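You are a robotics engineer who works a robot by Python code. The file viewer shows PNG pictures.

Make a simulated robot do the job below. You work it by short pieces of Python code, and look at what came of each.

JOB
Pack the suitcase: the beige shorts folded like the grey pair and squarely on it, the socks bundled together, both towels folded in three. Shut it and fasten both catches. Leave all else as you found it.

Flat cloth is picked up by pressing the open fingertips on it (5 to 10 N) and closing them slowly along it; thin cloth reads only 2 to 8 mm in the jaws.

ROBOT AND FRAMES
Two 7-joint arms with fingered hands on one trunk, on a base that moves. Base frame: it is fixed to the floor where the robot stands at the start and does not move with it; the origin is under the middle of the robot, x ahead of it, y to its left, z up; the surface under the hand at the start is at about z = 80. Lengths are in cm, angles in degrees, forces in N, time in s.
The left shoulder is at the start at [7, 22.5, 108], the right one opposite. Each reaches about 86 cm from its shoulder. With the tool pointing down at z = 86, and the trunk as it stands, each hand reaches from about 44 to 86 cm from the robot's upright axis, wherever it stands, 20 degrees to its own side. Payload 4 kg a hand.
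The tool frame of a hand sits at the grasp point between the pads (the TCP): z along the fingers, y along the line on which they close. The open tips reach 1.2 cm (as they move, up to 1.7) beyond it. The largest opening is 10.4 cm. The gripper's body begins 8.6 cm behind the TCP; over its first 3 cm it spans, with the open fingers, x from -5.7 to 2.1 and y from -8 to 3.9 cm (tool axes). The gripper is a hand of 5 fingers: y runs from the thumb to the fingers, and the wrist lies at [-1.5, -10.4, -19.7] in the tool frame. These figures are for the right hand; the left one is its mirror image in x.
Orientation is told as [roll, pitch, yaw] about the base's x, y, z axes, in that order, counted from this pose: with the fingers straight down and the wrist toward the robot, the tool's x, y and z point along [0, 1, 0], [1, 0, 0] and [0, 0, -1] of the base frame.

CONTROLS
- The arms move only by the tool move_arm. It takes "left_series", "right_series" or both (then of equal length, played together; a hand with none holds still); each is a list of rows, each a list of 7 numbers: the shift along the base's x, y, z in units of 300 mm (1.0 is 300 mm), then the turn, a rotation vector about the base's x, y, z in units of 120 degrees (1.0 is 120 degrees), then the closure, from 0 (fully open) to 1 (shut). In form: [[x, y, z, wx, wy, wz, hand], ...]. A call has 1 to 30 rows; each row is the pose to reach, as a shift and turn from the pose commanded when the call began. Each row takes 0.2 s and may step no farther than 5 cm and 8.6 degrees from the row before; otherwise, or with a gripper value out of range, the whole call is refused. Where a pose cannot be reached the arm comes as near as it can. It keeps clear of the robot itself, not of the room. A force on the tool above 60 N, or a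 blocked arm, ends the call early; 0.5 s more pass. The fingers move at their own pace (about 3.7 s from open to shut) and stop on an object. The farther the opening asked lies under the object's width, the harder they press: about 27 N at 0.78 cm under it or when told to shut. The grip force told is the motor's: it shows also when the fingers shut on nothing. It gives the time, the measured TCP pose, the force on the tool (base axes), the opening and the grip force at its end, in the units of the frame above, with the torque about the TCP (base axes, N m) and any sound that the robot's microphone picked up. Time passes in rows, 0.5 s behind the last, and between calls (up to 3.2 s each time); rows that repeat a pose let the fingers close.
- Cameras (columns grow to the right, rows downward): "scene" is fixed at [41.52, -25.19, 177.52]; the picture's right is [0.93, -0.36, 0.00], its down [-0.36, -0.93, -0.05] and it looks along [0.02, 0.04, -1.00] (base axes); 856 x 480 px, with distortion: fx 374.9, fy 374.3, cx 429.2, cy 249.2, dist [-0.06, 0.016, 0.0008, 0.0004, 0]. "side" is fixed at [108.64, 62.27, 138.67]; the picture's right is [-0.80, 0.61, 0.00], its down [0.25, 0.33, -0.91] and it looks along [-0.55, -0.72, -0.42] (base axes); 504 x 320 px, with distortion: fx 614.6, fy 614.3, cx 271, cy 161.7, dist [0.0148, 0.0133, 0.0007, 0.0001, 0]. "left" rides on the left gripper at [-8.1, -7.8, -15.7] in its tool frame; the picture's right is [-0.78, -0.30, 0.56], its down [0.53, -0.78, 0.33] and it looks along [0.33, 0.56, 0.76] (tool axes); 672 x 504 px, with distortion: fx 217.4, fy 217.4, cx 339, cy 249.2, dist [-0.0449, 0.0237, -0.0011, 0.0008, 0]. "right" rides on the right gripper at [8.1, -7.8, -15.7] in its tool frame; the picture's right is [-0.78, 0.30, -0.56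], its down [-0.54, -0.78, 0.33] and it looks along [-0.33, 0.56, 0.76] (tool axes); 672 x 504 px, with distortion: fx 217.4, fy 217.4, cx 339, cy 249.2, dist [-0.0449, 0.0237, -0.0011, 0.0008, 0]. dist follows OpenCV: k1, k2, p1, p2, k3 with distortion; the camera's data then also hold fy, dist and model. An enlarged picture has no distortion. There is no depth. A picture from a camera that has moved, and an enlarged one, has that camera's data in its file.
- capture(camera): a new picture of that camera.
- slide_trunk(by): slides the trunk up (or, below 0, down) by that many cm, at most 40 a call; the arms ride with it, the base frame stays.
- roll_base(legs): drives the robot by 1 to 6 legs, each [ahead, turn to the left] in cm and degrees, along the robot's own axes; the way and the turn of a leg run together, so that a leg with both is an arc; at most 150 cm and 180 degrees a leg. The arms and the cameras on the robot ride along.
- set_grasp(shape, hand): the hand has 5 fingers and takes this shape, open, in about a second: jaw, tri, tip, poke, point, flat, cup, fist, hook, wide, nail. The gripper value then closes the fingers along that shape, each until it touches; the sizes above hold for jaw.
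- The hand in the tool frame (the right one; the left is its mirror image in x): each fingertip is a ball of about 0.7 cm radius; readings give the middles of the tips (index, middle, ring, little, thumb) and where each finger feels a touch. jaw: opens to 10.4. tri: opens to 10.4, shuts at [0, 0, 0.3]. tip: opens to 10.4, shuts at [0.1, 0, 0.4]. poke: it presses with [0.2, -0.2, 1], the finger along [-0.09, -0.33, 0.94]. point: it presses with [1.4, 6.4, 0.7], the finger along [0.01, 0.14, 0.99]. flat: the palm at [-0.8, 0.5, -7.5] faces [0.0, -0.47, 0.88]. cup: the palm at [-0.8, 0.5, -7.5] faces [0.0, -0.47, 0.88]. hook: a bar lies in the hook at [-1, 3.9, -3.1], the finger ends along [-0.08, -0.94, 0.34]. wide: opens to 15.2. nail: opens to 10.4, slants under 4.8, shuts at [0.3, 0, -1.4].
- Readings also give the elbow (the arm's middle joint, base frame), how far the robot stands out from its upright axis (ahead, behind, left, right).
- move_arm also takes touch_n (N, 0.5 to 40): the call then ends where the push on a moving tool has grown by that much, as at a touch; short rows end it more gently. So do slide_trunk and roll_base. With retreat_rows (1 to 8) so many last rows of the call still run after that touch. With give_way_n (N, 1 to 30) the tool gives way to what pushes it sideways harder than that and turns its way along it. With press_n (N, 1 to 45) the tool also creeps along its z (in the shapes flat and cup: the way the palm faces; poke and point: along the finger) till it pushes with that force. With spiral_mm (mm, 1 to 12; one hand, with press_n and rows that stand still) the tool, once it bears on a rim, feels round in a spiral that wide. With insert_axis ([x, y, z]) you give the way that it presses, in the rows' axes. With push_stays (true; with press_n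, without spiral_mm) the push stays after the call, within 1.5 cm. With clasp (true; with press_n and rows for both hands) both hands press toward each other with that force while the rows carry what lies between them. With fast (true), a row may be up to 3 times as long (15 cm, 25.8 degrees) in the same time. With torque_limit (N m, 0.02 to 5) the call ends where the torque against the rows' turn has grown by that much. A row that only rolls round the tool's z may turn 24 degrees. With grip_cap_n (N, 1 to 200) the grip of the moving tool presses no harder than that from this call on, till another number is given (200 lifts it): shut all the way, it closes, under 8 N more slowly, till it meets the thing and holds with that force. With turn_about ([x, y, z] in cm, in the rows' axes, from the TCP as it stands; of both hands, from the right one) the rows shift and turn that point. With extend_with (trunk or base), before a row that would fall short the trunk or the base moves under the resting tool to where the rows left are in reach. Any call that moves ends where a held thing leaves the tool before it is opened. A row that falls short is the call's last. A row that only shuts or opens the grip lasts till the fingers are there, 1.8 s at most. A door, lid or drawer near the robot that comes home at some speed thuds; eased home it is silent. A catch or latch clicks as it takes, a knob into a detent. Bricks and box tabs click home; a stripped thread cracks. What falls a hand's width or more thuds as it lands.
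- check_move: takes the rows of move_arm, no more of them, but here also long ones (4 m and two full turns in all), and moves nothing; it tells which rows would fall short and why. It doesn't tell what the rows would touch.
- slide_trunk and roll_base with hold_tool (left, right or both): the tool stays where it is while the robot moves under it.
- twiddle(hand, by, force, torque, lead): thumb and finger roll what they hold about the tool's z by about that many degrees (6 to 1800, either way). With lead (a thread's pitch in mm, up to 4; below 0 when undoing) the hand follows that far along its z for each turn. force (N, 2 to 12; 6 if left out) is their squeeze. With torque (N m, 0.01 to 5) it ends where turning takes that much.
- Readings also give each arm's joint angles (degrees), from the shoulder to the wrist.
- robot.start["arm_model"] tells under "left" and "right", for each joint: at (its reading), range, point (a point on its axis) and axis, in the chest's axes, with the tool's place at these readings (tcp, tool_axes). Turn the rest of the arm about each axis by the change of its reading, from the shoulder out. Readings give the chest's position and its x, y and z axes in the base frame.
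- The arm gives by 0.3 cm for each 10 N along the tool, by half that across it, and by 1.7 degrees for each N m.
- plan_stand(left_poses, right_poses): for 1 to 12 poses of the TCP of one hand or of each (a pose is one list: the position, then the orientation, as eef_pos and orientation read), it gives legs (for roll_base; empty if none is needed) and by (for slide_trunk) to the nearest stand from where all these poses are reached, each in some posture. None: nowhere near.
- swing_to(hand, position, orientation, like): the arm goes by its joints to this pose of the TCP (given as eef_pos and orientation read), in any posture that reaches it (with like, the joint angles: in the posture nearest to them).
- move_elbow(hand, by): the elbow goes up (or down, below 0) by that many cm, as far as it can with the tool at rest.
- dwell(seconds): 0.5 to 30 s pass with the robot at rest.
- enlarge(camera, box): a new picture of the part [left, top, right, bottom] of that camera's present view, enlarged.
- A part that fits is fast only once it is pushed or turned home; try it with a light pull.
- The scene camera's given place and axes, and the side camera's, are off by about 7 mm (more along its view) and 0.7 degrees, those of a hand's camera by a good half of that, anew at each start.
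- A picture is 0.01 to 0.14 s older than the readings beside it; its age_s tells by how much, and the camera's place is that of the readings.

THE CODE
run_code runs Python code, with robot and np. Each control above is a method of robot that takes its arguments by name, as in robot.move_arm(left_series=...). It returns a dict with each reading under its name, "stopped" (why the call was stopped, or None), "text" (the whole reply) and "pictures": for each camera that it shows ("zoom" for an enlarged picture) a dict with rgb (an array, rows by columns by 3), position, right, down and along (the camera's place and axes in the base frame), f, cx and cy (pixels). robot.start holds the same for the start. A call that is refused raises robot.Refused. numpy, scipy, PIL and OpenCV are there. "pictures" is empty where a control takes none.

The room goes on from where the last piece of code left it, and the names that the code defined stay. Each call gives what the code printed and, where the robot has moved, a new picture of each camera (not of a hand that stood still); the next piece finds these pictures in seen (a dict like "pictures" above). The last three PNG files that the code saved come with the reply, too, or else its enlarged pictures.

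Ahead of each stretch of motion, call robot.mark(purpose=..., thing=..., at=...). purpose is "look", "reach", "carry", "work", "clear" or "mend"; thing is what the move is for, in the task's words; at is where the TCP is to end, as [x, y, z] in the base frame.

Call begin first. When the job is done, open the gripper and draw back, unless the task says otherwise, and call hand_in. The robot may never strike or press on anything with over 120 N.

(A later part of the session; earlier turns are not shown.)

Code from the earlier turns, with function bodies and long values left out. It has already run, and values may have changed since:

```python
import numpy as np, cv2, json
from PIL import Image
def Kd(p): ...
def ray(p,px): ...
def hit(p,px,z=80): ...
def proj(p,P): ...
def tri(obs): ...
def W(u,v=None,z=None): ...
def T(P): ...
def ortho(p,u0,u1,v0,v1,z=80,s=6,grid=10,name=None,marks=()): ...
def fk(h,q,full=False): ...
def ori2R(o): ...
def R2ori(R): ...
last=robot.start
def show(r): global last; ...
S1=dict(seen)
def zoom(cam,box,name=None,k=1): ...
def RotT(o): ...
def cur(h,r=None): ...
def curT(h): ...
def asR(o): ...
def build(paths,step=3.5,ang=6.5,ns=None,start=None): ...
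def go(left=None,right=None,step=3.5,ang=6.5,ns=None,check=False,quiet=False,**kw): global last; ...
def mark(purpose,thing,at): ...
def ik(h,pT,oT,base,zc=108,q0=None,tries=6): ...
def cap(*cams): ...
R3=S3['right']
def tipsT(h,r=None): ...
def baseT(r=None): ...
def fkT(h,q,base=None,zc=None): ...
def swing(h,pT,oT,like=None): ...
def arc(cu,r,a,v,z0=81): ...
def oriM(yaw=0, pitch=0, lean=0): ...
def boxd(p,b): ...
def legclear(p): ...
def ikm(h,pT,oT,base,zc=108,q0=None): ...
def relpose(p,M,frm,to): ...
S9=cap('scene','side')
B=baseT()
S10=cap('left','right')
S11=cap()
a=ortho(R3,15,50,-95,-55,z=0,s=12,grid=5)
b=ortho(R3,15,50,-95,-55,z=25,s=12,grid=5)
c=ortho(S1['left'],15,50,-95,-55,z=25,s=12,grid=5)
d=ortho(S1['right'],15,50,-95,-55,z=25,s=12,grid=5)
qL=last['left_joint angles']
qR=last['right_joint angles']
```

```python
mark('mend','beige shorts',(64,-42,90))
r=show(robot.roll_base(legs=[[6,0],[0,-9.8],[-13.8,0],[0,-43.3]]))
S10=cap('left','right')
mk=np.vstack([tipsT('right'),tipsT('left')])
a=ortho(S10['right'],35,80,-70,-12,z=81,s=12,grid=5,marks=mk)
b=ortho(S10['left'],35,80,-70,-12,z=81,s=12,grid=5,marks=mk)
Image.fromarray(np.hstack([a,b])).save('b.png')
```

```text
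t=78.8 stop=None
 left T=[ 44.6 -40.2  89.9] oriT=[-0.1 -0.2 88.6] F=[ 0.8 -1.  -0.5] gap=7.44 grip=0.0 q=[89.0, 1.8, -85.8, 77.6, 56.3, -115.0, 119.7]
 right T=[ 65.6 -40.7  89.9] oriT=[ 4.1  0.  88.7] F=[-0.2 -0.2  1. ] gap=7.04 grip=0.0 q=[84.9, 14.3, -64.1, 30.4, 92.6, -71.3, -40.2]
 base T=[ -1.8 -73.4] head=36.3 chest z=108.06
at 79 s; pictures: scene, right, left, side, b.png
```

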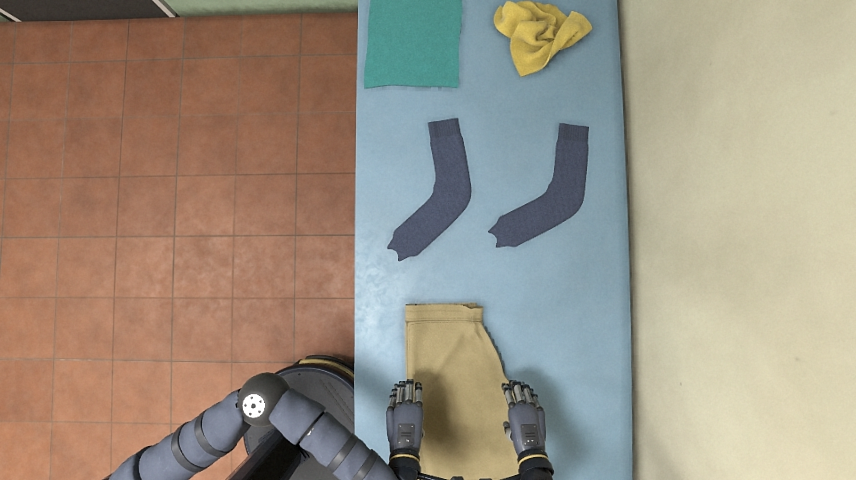

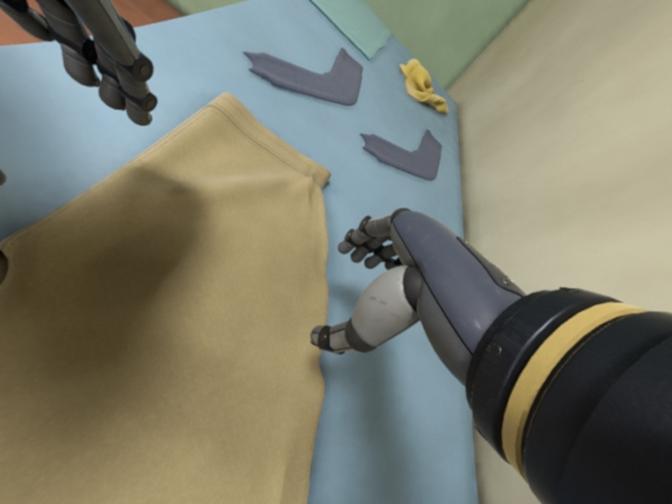

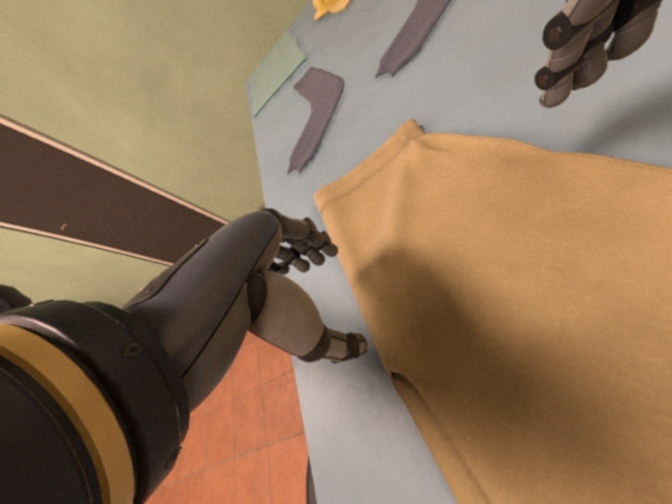

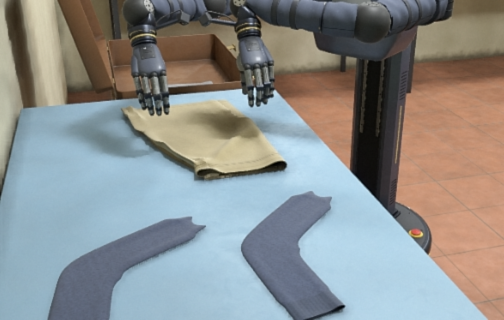

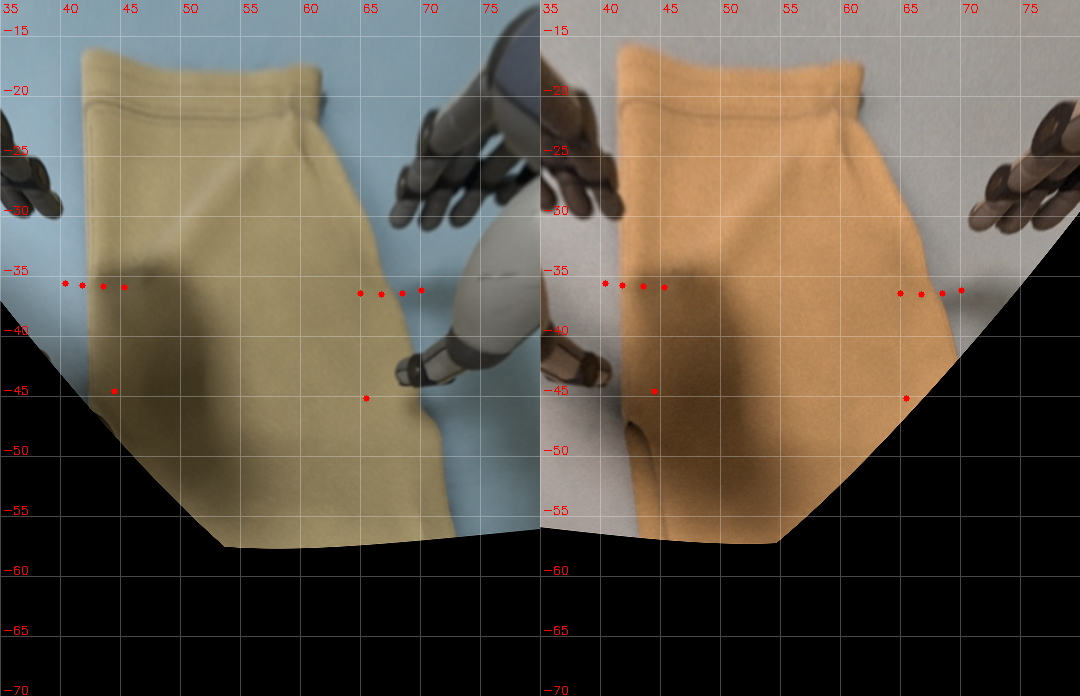

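```python
mark('reach','beige shorts',(66.2,-44.5,81.9))
Lp=[((46.3,-44.5,86),oriM(90),0.38),((46.3,-44.5,82.8),oriM(90),0.38)];Rp=[((66.2,-44.5,86),oriM(90,0,4),0.38),((66.2,-44.5,82.8),oriM(90,0,4),0.38)]
c=go(left=Lp,right=Rp,step=1.6,check=True)
assert 'every row' in c['text']
r=go(left=Lp,right=Rp,step=1.6)
r=go(left=[(None,None,None)],right=[(None,None,None)],ns=[8],press_n=8)
print(tipsT('left').round(2),tipsT('right').round(2))
print([ (k,v) for k,v in r.items() if 'touch' in k or 'feel' in k])
za=zoom('right',[230,190,430,390],'a.png');zb=zoom('left',[250,190,450,390],'b.png')
```

```text
6 rows: every row is in reach
left fingertips at the last pose, as now bent (base frame): [[29.9, -54.1, 82.4], [28.4, -53.4, 82.4], [26.8, -52.8, 82.8], [25.4, -52.2, 84.1], [26.3, -62.0, 82.5]]
right fingertips at the last pose, as now bent (base frame): [[47.4, -60.6, 82.5], [49.0, -61.2, 82.4], [50.7, -61.7, 82.6], [52.2, -62.0, 83.9], [45.0, -68.9, 82.5]]
t=80.6 stop=None
 left T=[ 46.3 -44.5  82.8] oriT=[ 0.  -0.2 90.1] F=[ 2.1 -1.9  0.6] gap=6.52 grip=0.1 q=[86.4, -6.4, -95.5, 69.7, 59.4, -107.7, 127.0]
 right T=[ 66.2 -44.5  82.8] oriT=[ 4.1  0.  90. ] F=[ 1.1 -0.2  0.3] gap=6.32 grip=0.1 q=[76.2, 21.1, -62.7, 38.8, 92.3, -67.7, -43.1]
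 base T=[ -1.8 -73.4] head=36.3 chest z=108.03
 >> left joints allow a turn about the tool's z of: [200.0, -40.0] | right joints allow a turn about the tool's z of: [110.0, -10.0] | stops so far: 2
t=82.7 stop=None
 left T=[ 46.3 -44.5  81.5] oriT=[-0.1 -0.5 90.1] F=[ 1.2 -0.5  7.6] gap=6.36 grip=0.0 q=[85.0, -6.6, -96.3, 69.1, 58.2, -106.7, 127.3]
 right T=[ 66.1 -44.5  81.5] oriT=[ 3.9 -0.4 89.9] F=[ 1.3 -0.5  6.7] gap=6.48 grip=0.0 q=[74.9, 20.7, -62.3, 38.3, 92.0, -66.3, -44.1]
 base T=[ -1.8 -73.4] head=36.3 chest z=108.03
 >> left joints allow a turn about the tool's z of: [200.0, -40.0] | right joints allow a turn about the tool's z of: [100.0, -10.0] | stops so far: 2
[[ 46.87 -40.52  81.3 ]
 [ 45.1  -40.6   81.13]
 [ 43.58 -40.5   81.58]
 [ 41.92 -40.28  82.7 ]
 [ 46.27 -48.47  81.19]] [[ 65.45 -40.53  81.23]
 [ 67.21 -40.54  81.1 ]
 [ 68.77 -40.47  81.4 ]
 [ 70.43 -40.23  82.46]
 [ 66.07 -48.46  81.13]]
[]
at 83 s; pictures: scene, right, left, side, a.png, b.png
```

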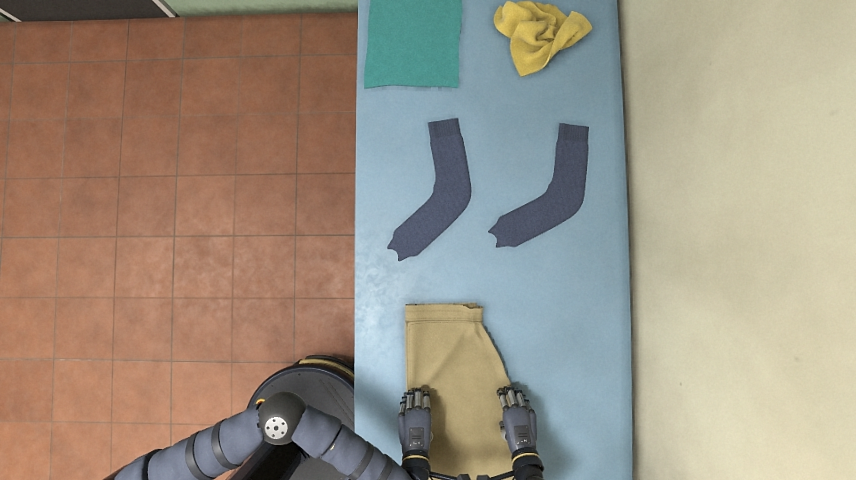

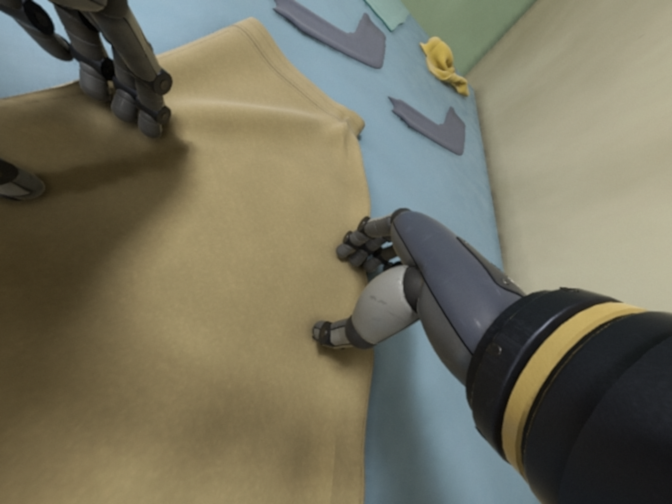

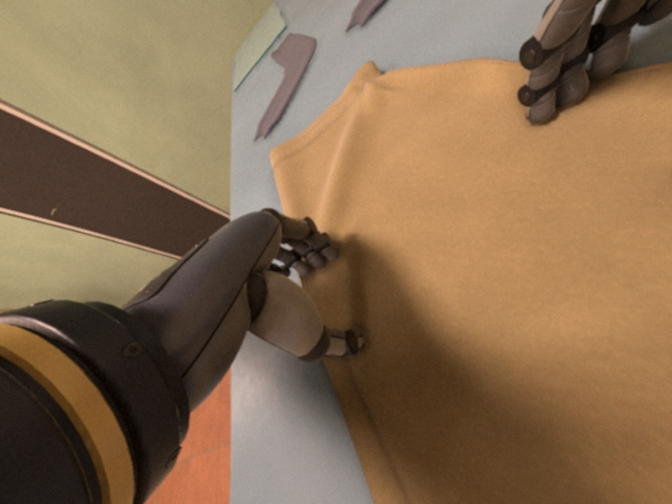

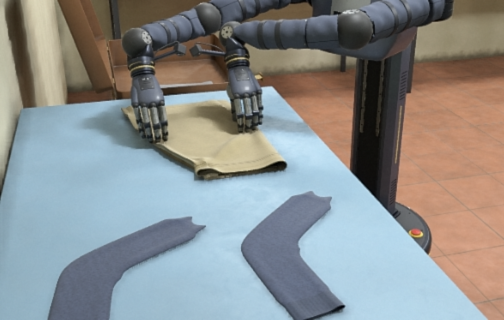

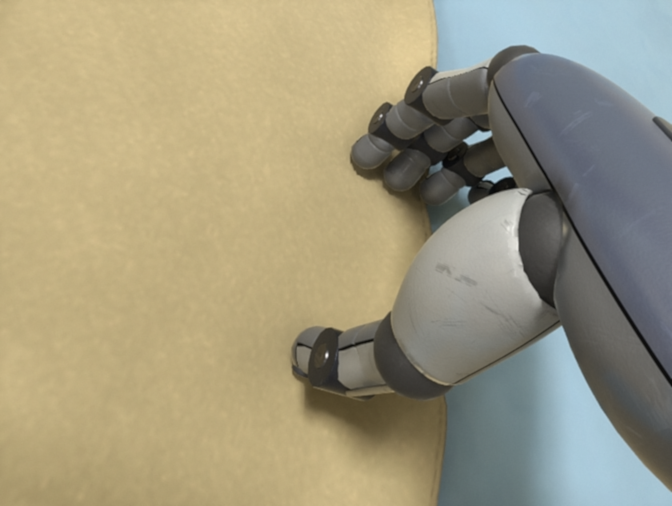

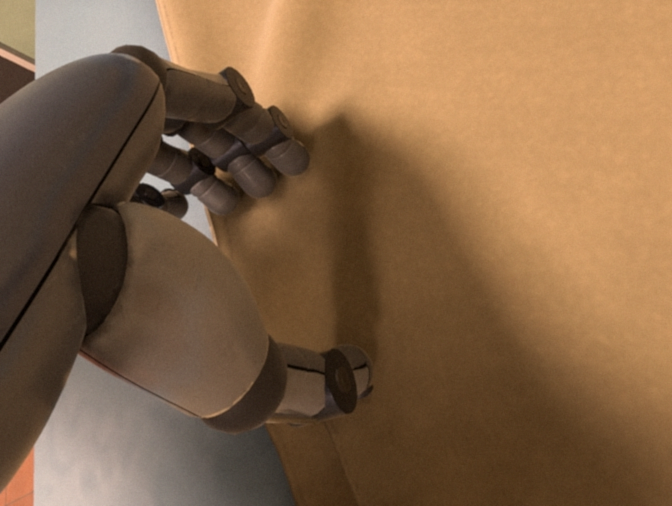

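```python
r=go(left=[(None,None,1.0),(None,None,1.0)],right=[(None,None,1.0),(None,None,1.0)],ns=[14,2],press_n=8)
print(tipsT('left').round(2),tipsT('right').round(2))
S12=cap('scene');ortho(S12['scene'],30,85,-66,-10,z=81,s=12,grid=5,name='a.png')
zc_=zoom('side',[110,60,310,200],'c.png',2)
```

```text
t=89.2 stop=None
 left T=[ 46.3 -44.4  81.5] oriT=[-0.3 -0.6 90. ] F=[ 2.7 -0.3  9.3] gap=1.08 grip=27.3 q=[84.9, -6.6, -96.3, 69.1, 57.9, -106.6, 127.2]
 right T=[ 66.  -44.4  81.4] oriT=[ 3.8 -0.7 89.9] F=[0.3 0.5 8.7] gap=0.96 grip=27.2 q=[74.6, 20.6, -62.1, 38.2, 92.0, -66.0, -44.3]
 base T=[ -1.8 -73.4] head=36.3 chest z=108.03
 >> left joints allow a turn about the tool's z of: [200.0, -40.0] | right joints allow a turn about the tool's z of: [100.0, -10.0] | stops so far: 2
[[ 46.8  -43.16  81.14]
 [ 45.14 -43.15  81.21]
 [ 43.48 -43.25  81.32]
 [ 42.04 -43.32  82.66]
 [ 46.33 -44.71  81.48]] [[ 65.35 -43.06  81.17]
 [ 67.   -43.09  81.08]
 [ 68.85 -43.36  81.24]
 [ 70.37 -43.31  82.38]
 [ 65.84 -44.85  81.46]]
at 89 s; pictures: scene, right, left, side, a.png, c.png
```

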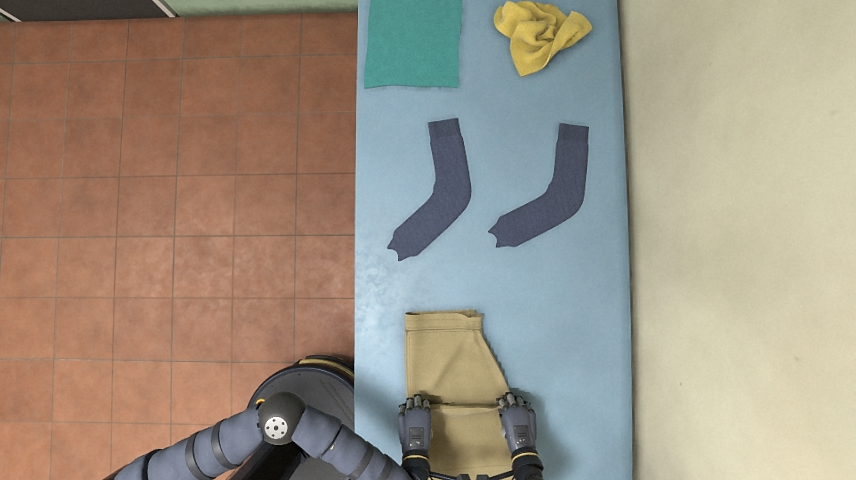

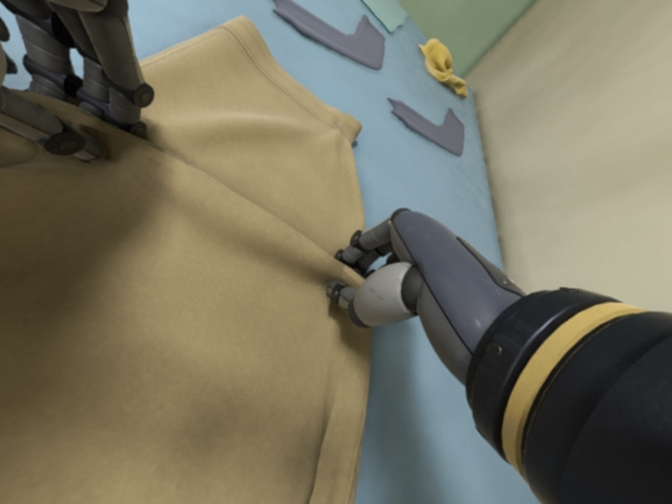

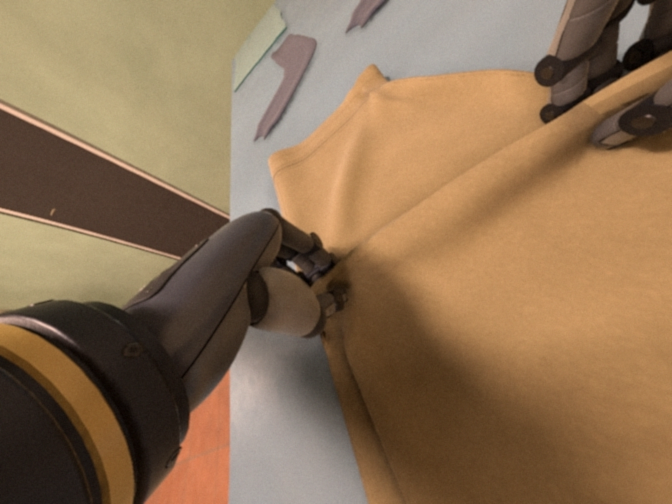

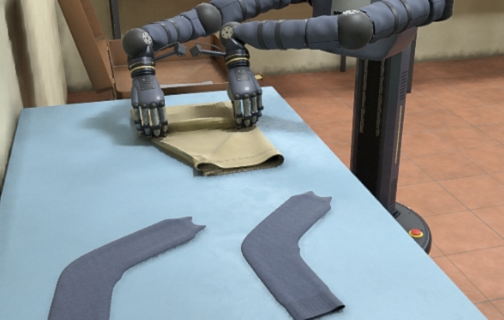

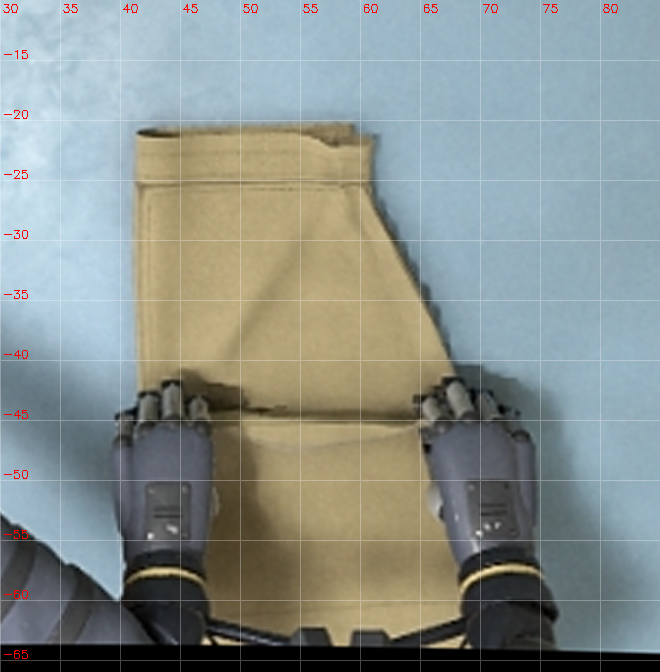

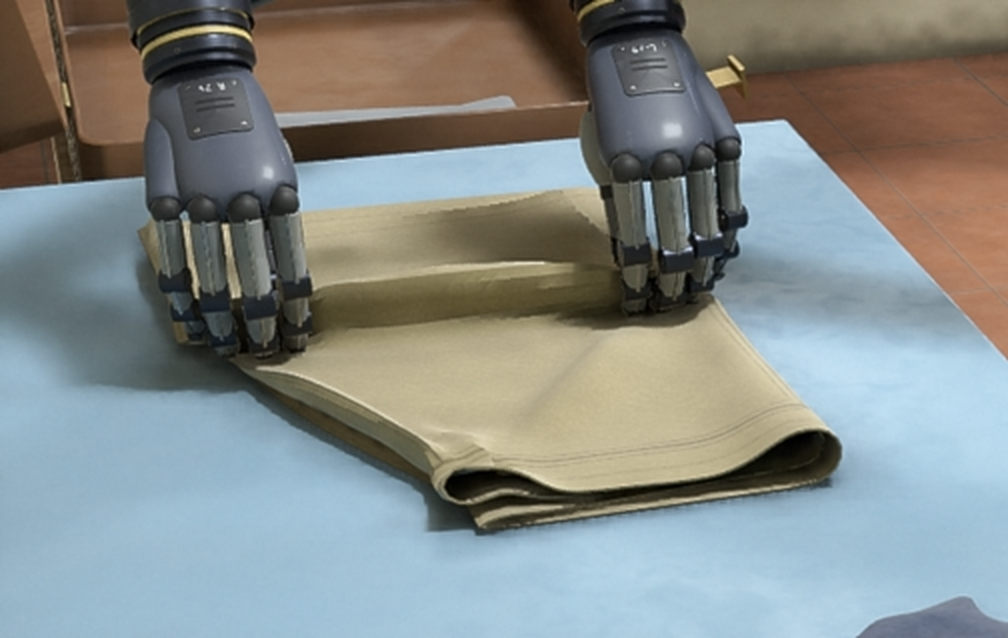

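```python
mark('carry','beige shorts',(46,-109,75))
Lp=[((46.3,-44.5,92),oriM(90),1)];Rp=[((66.2,-44.5,92),oriM(90,0,4),1)]
c=go(left=Lp,right=Rp,step=1.5,check=True)
assert 'every row' in c['text']
r=go(left=Lp,right=Rp,step=1.5)
zc_=zoom('side',[110,40,310,180],'c.png',2)
```

```text
8 rows: every row is in reach
left fingertips at the last pose, as now bent (base frame): [[28.8, -56.9, 91.1], [27.2, -56.3, 91.1], [25.6, -55.9, 91.4], [24.3, -55.4, 92.7], [27.8, -58.3, 91.5]]
right fingertips at the last pose, as now bent (base frame): [[46.2, -63.5, 90.9], [47.8, -64.1, 90.9], [49.4, -65.0, 91.0], [50.9, -65.5, 92.1], [46.2, -65.3, 91.3]]
t=91.3 stop=None
 left T=[ 46.3 -44.6  91.4] oriT=[ 0.5  0.6 90. ] F=[ 0.9 -1.6 -0.9] gap=0.92 grip=27.1 q=[96.3, -6.2, -92.5, 69.8, 67.7, -111.8, 123.6]
 right T=[ 66.2 -44.7  91.3] oriT=[ 4.1  0.4 90. ] F=[-0.2  0.2 -1.5] gap=0.84 grip=27.1 q=[83.9, 21.5, -62.4, 39.9, 92.2, -74.9, -38.4]
 base T=[ -1.8 -73.4] head=36.3 chest z=108.0
 >> left joints allow a turn about the tool's z of: [200.0, -40.0] | right joints allow a turn about the tool's z of: [110.0, -10.0] | stops so far: 2
at 91 s; pictures: scene, right, left, side, c.png
```

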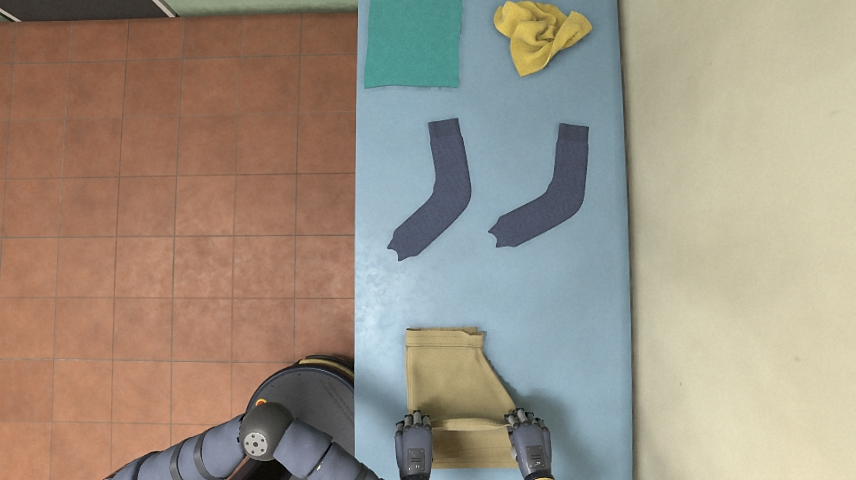

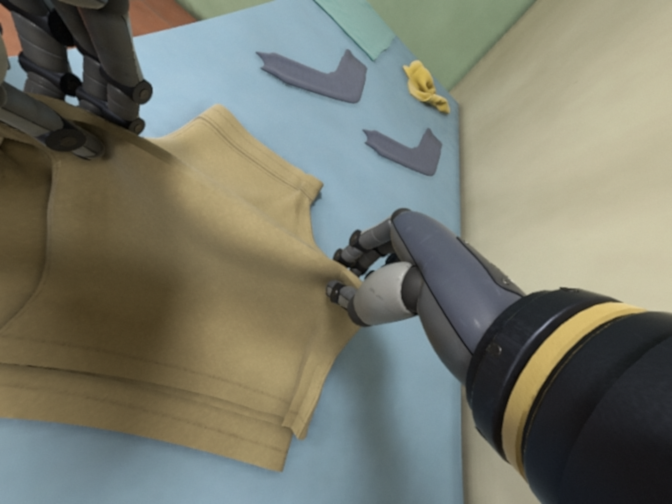

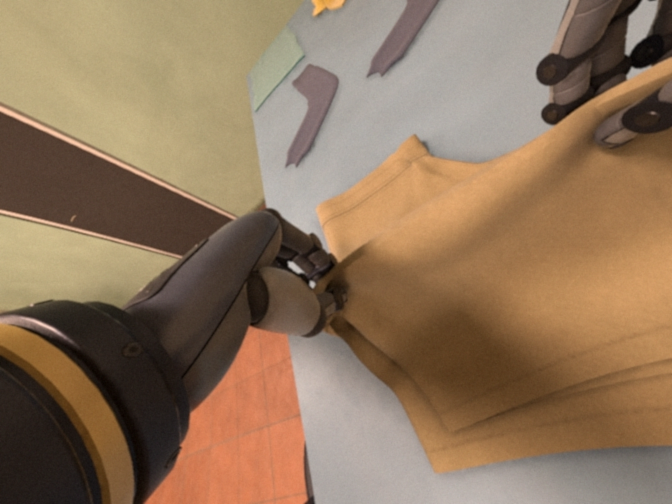

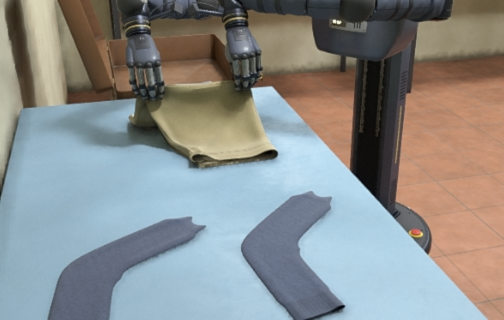

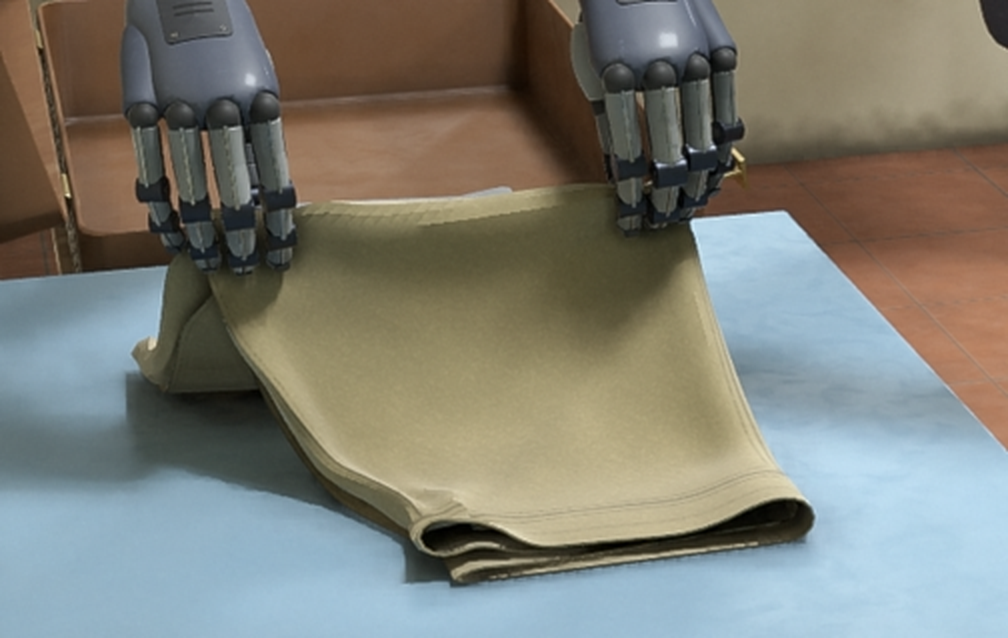

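```python
def rigid(mid,yaw,sep=19.9,pitch=0,leanR=4,leanL=0,c=1):
    d=np.array([-np.sin(np.radians(yaw)),np.cos(np.radians(yaw)),0])*sep/2
    m=np.array(mid,float)
    return (m+d,oriM(yaw,pitch,leanL),c),(m-d,oriM(yaw,pitch,leanR),c)
def two(lst):
    return dict(left=[a for a,b in lst],right=[b for a,b in lst])
X,e=tri([(R3,(652,156)),(S1['left'],(105,116))]);print('lid top right corner',T(X).round(1),e)
B=baseT()
pm,_=relpose((58,-98.5,110.5),np.eye(3),B,(B[0],B[1],-15));print(pm)
m0=np.array([56.25,-44.6,0])
way=[rigid((56.25,-44.6,104),90)]+[rigid(np.r_[(m0+(pm-m0)*t)[:2],104+6.5*min(1,t*2.2)],90+(B[2]+15-90)*t) for t in (0.2,0.4,0.6,0.8,1.0)]
c=go(**two(way),step=2.2,ang=5,check=True)
assert 'every row' in c['text']
r=go(**two(way),step=2.2,ang=5)
```

```text
lid top right corner [  88.5 -146.6  121.8] [0.62, 0.62]
[ 55.19721087 -42.40711379 110.5       ]
16 rows: every row is in reach
left fingertips at the last pose, as now bent (base frame): [[33.1, -50.1, 110.2], [32.3, -48.8, 110.2], [31.2, -47.6, 110.4], [30.4, -46.3, 111.7], [31.6, -50.6, 110.5]]
right fingertips at the last pose, as now bent (base frame): [[42.7, -66.2, 110.2], [43.7, -67.8, 110.0], [44.2, -69.5, 110.2], [45.1, -70.8, 111.4], [41.6, -67.4, 110.5]]
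t=95.7 stop=None
 left T=[ 47.4 -36.1 110.4] oriT=[-0.2  0.1 51.3] F=[ 1.3 -2.2 -0.7] gap=0.88 grip=26.7 q=[118.5, 9.5, -93.5, 70.5, 80.4, -90.8, 73.9]
 right T=[ 62.9 -48.6 110.6] oriT=[ 4.3  0.2 51.6] F=[-0.2  0.7 -0.5] gap=0.8 grip=27.0 q=[101.6, 32.1, -67.5, 67.9, 78.7, -84.3, 21.4]
 base T=[ -1.8 -73.4] head=36.3 chest z=108.1
 >> left joints allow a turn about the tool's z of: [110.0, -50.0] | right joints allow a turn about the tool's z of: [100.0, -60.0] | stops so far: 2
at 96 s; pictures: scene, right, left, side
```

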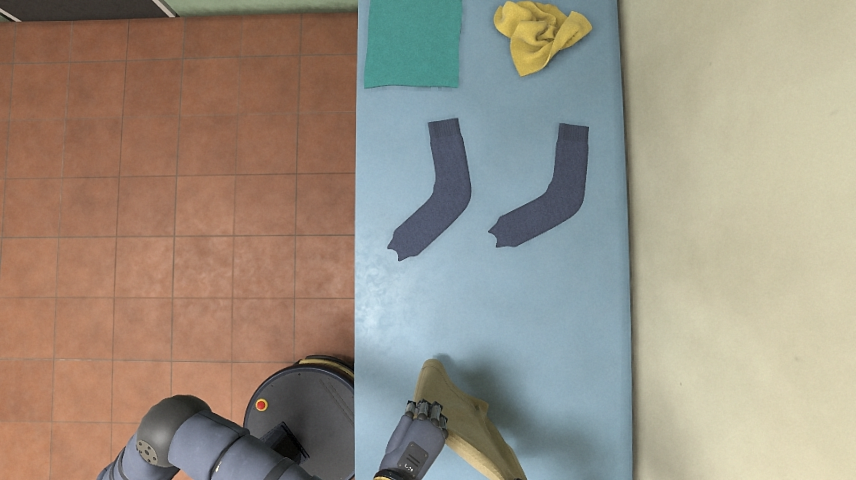

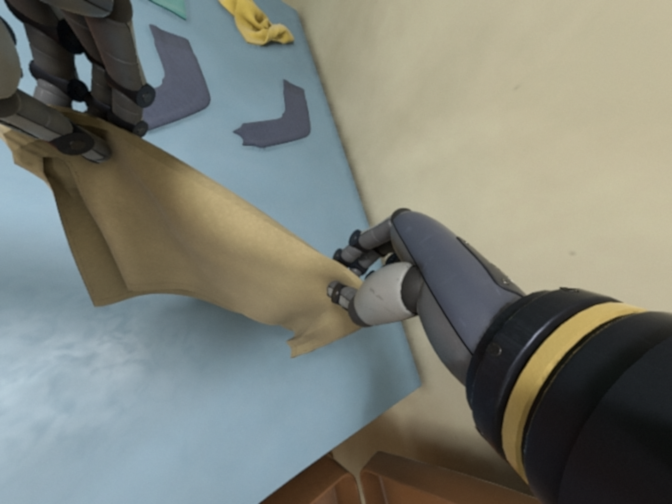

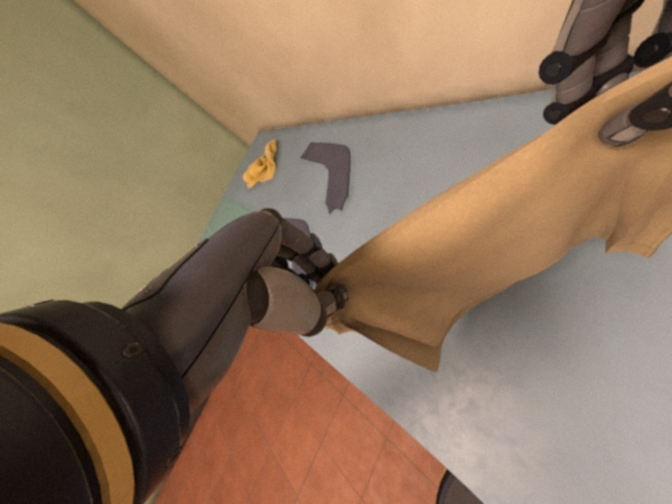

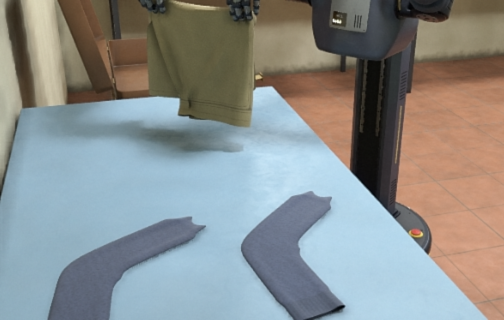

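```python
r=show(robot.roll_base(legs=[[0,-51.3]]))
S13=cap('left','right','side')
a=ortho(S13['right'],28,80,-125,-72,z=71.2,s=11,grid=5)
b=ortho(S13['left'],28,80,-125,-72,z=71.2,s=11,grid=5)
Image.fromarray(np.hstack([a,b])).save('b.png')
zs=zoom('side',[60,0,300,150],'c.png',2)
```

```text
t=99.6 stop=None
 left T=[ 58.5 -88.1 110.5] oriT=[-0.2  0.1  0.5] F=[-0.8 -1.6 -1.5] gap=0.88 grip=27.0 q=[118.5, 9.5, -93.4, 70.5, 80.3, -90.9, 73.9]
 right T=[  58.5 -108.   110.6] oriT=[4.2 0.3 0.4] F=[-0.9  0.5 -1.3] gap=0.8 grip=26.7 q=[101.6, 32.0, -67.6, 68.0, 78.4, -84.5, 21.9]
 base T=[ -1.8 -73.8] head=-14.5 chest z=108.1
at 101 s; pictures: scene, right, left, side, b.png, c.png
```

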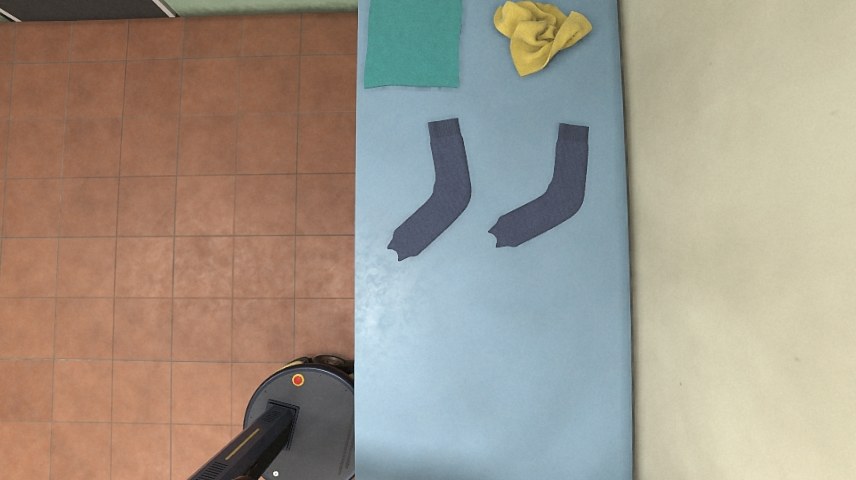

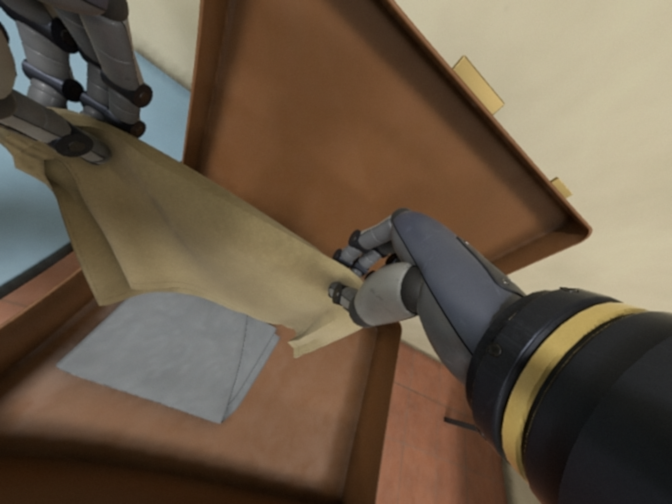

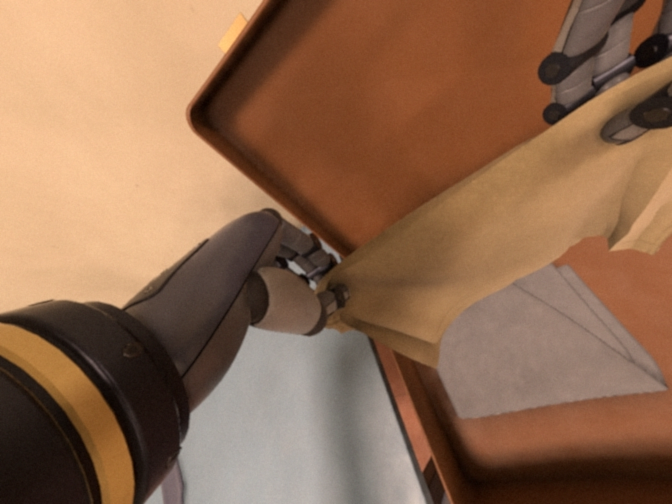

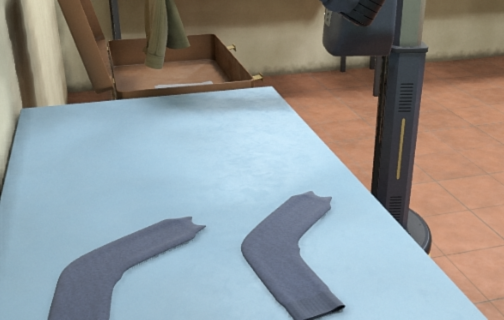

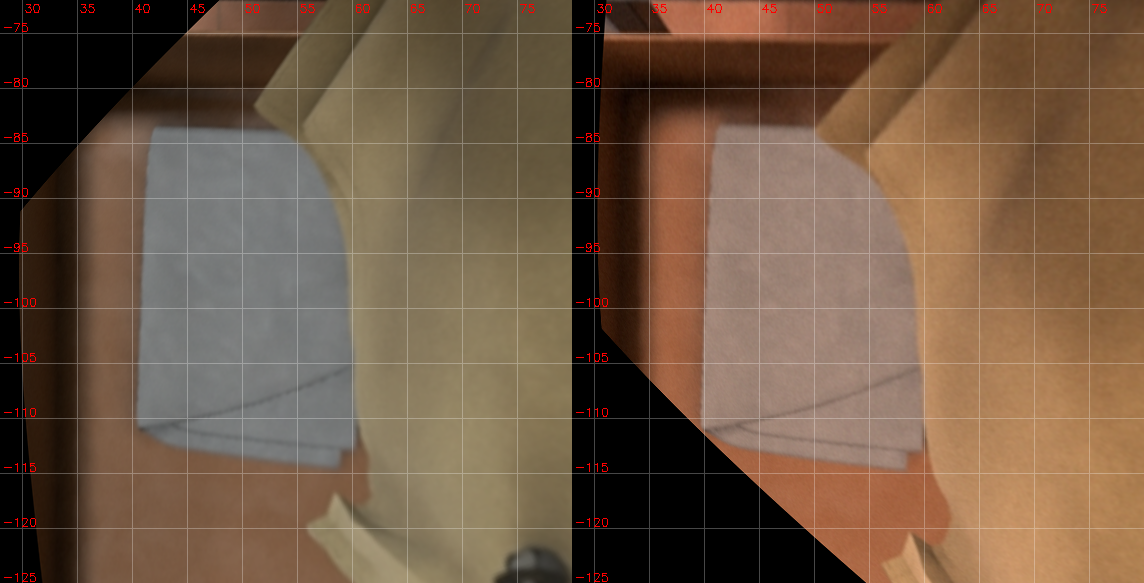

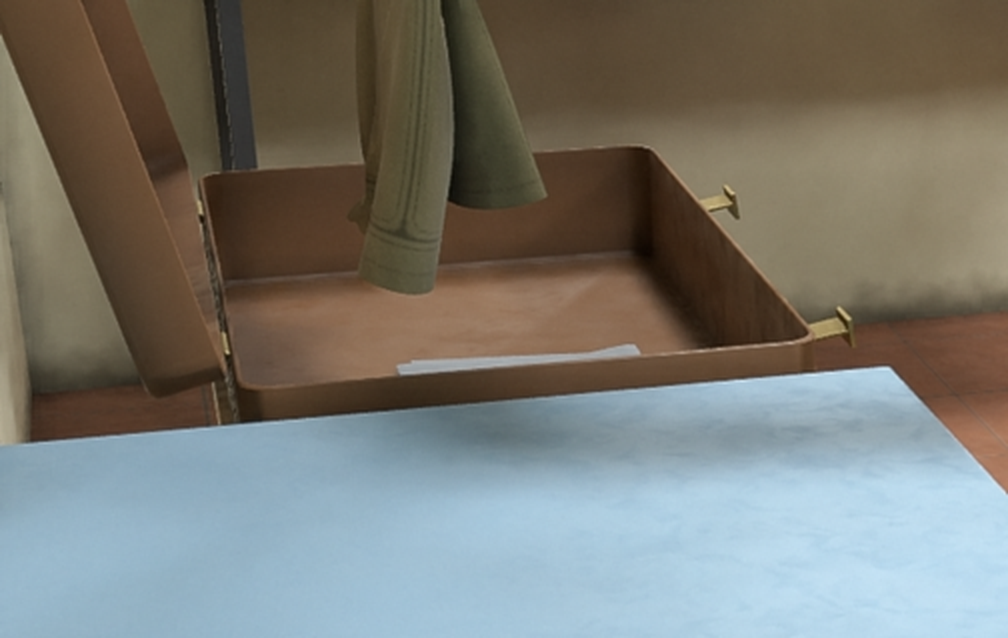

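```python
def lay(u,z,pitch=0): return rigid((u,-97.6,z),-1.3,pitch=pitch)
way=[lay(66,107),lay(69.5,101),lay(69.8,96),lay(67,91.8),lay(62,88),lay(56.5,85)]
c=go(**two(way),step=1.8,check=True)
assert 'every row' in c['text']
r=go(**two(way),step=1.8)
zs=zoom('side',[60,0,300,150],'c.png',2)
```

```text
23 rows: every row is in reach
left fingertips at the last pose, as now bent (base frame): [[23.7, -102.8, 84.6], [24.1, -101.3, 84.7], [24.3, -99.7, 85.0], [24.9, -98.4, 86.2], [22.2, -102.1, 85.0]]
right fingertips at the last pose, as now bent (base frame): [[16.7, -120.2, 84.6], [16.1, -122.0, 84.5], [14.9, -123.4, 84.8], [14.4, -124.9, 85.8], [14.9, -120.4, 84.9]]
t=108.6 stop=None
 left T=[ 56.7 -87.7  85. ] oriT=[ 0.   0.  -1.1] F=[-0.3 -2.1  0.1] gap=0.88 grip=26.7 q=[97.3, 13.9, -105.6, 89.6, 59.4, -77.4, 96.1]
 right T=[  56.2 -107.6   85. ] oriT=[ 4.   0.1 -1.4] F=[-0.1  0.3 -1.2] gap=0.8 grip=27.2 q=[75.2, 43.1, -74.4, 89.5, 61.7, -62.1, 36.3]
 base T=[ -1.8 -73.8] head=-14.5 chest z=108.17
 >> left joints allow a turn about the tool's z of: [150.0, -90.0] | right joints allow a turn about the tool's z of: [140.0, -100.0] | stops so far: 2
at 109 s; pictures: scene, right, left, side, c.png
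```

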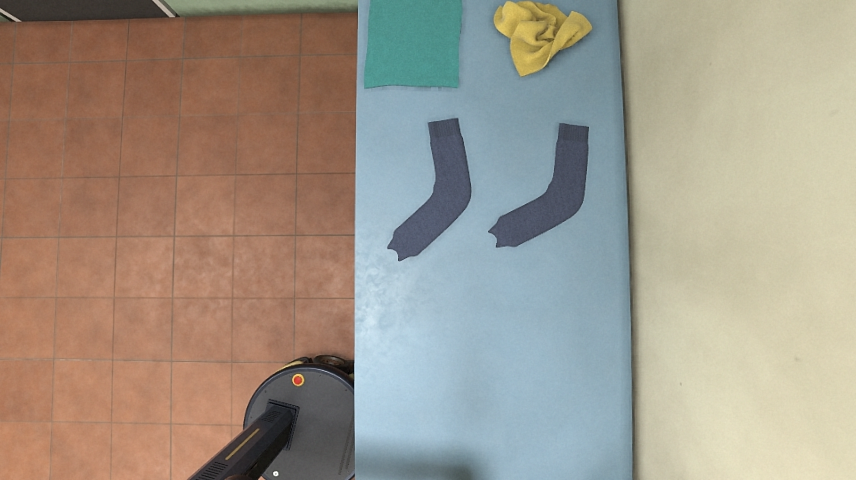

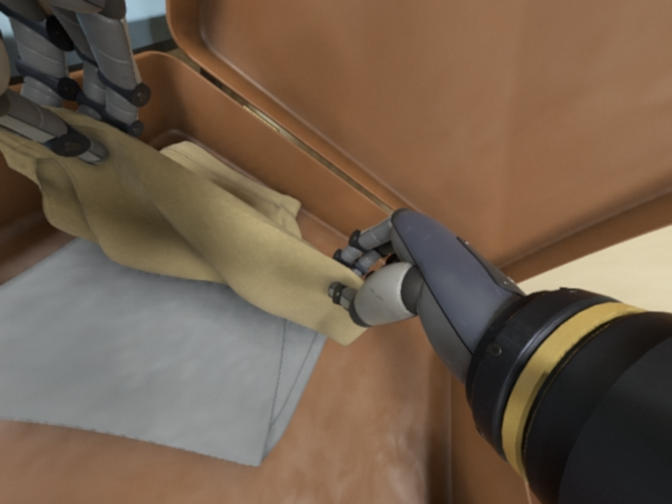

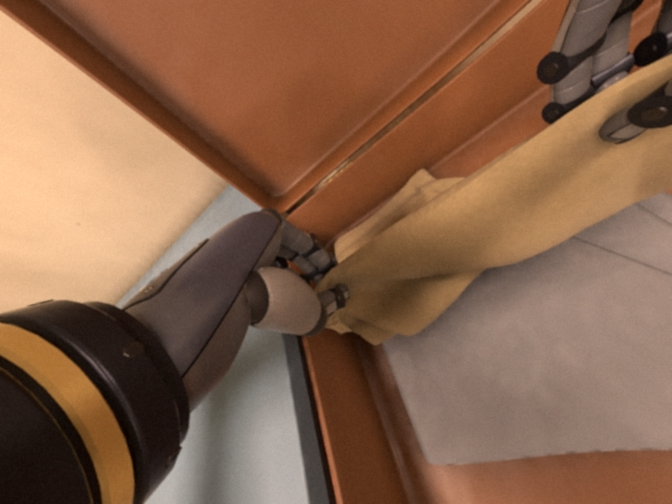

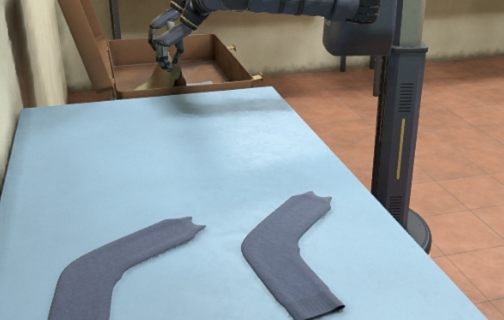

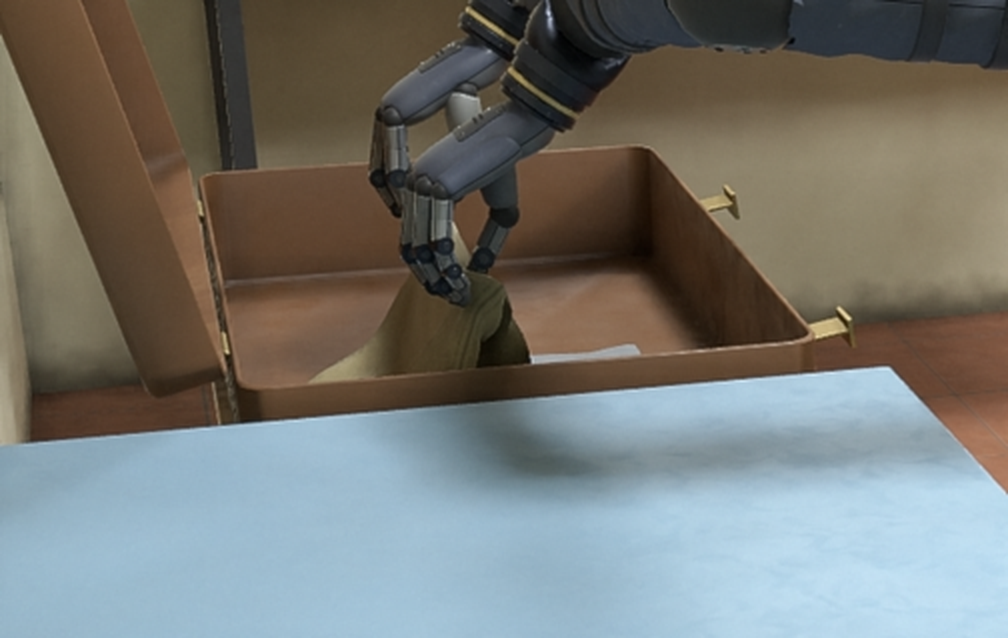

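```python
way=[lay(50,82.5),lay(46.3,79.5),lay(44.5,76.5)]
c=go(**two(way),step=1.5,check=True)
assert 'every row' in c['text']
r=go(**two(way),step=1.5)
S14=cap('left','right')
a=ortho(S14['right'],28,80,-125,-72,z=72,s=11,grid=5)
b=ortho(S14['left'],28,80,-125,-72,z=72,s=11,grid=5)
Image.fromarray(np.hstack([a,b])).save('b.png')
```

```text
12 rows: every row is in reach
left fingertips at the last pose, as now bent (base frame): [[12.5, -98.6, 76.2], [12.8, -97.1, 76.3], [13.1, -95.5, 76.6], [13.8, -94.2, 77.8], [11.1, -97.9, 76.6]]
right fingertips at the last pose, as now bent (base frame): [[5.5, -116.0, 76.1], [4.9, -117.8, 76.0], [3.7, -119.2, 76.3], [3.2, -120.7, 77.4], [3.7, -116.2, 76.4]]
t=112.2 stop=None
 left T=[ 44.7 -87.7  76.6] oriT=[-0.1  0.  -1.6] F=[ 0.1 -0.7 -0.1] gap=0.88 grip=27.5 q=[91.0, 9.4, -112.4, 106.2, 49.9, -84.3, 118.9]
 right T=[  44.3 -107.6   76.5] oriT=[ 4.   0.1 -1.3] F=[0.8 1.2 0.9] gap=0.8 grip=26.9 q=[62.8, 59.4, -78.7, 112.8, 47.8, -54.7, 50.5]
 base T=[ -1.8 -73.8] head=-14.5 chest z=108.06
 >> left joints allow a turn about the tool's z of: [80.0, -80.0] | right joints allow a turn about the tool's z of: [130.0, -200.0] | stops so far: 2
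at 112 s; pictures: scene, right, left, side, b.png
```

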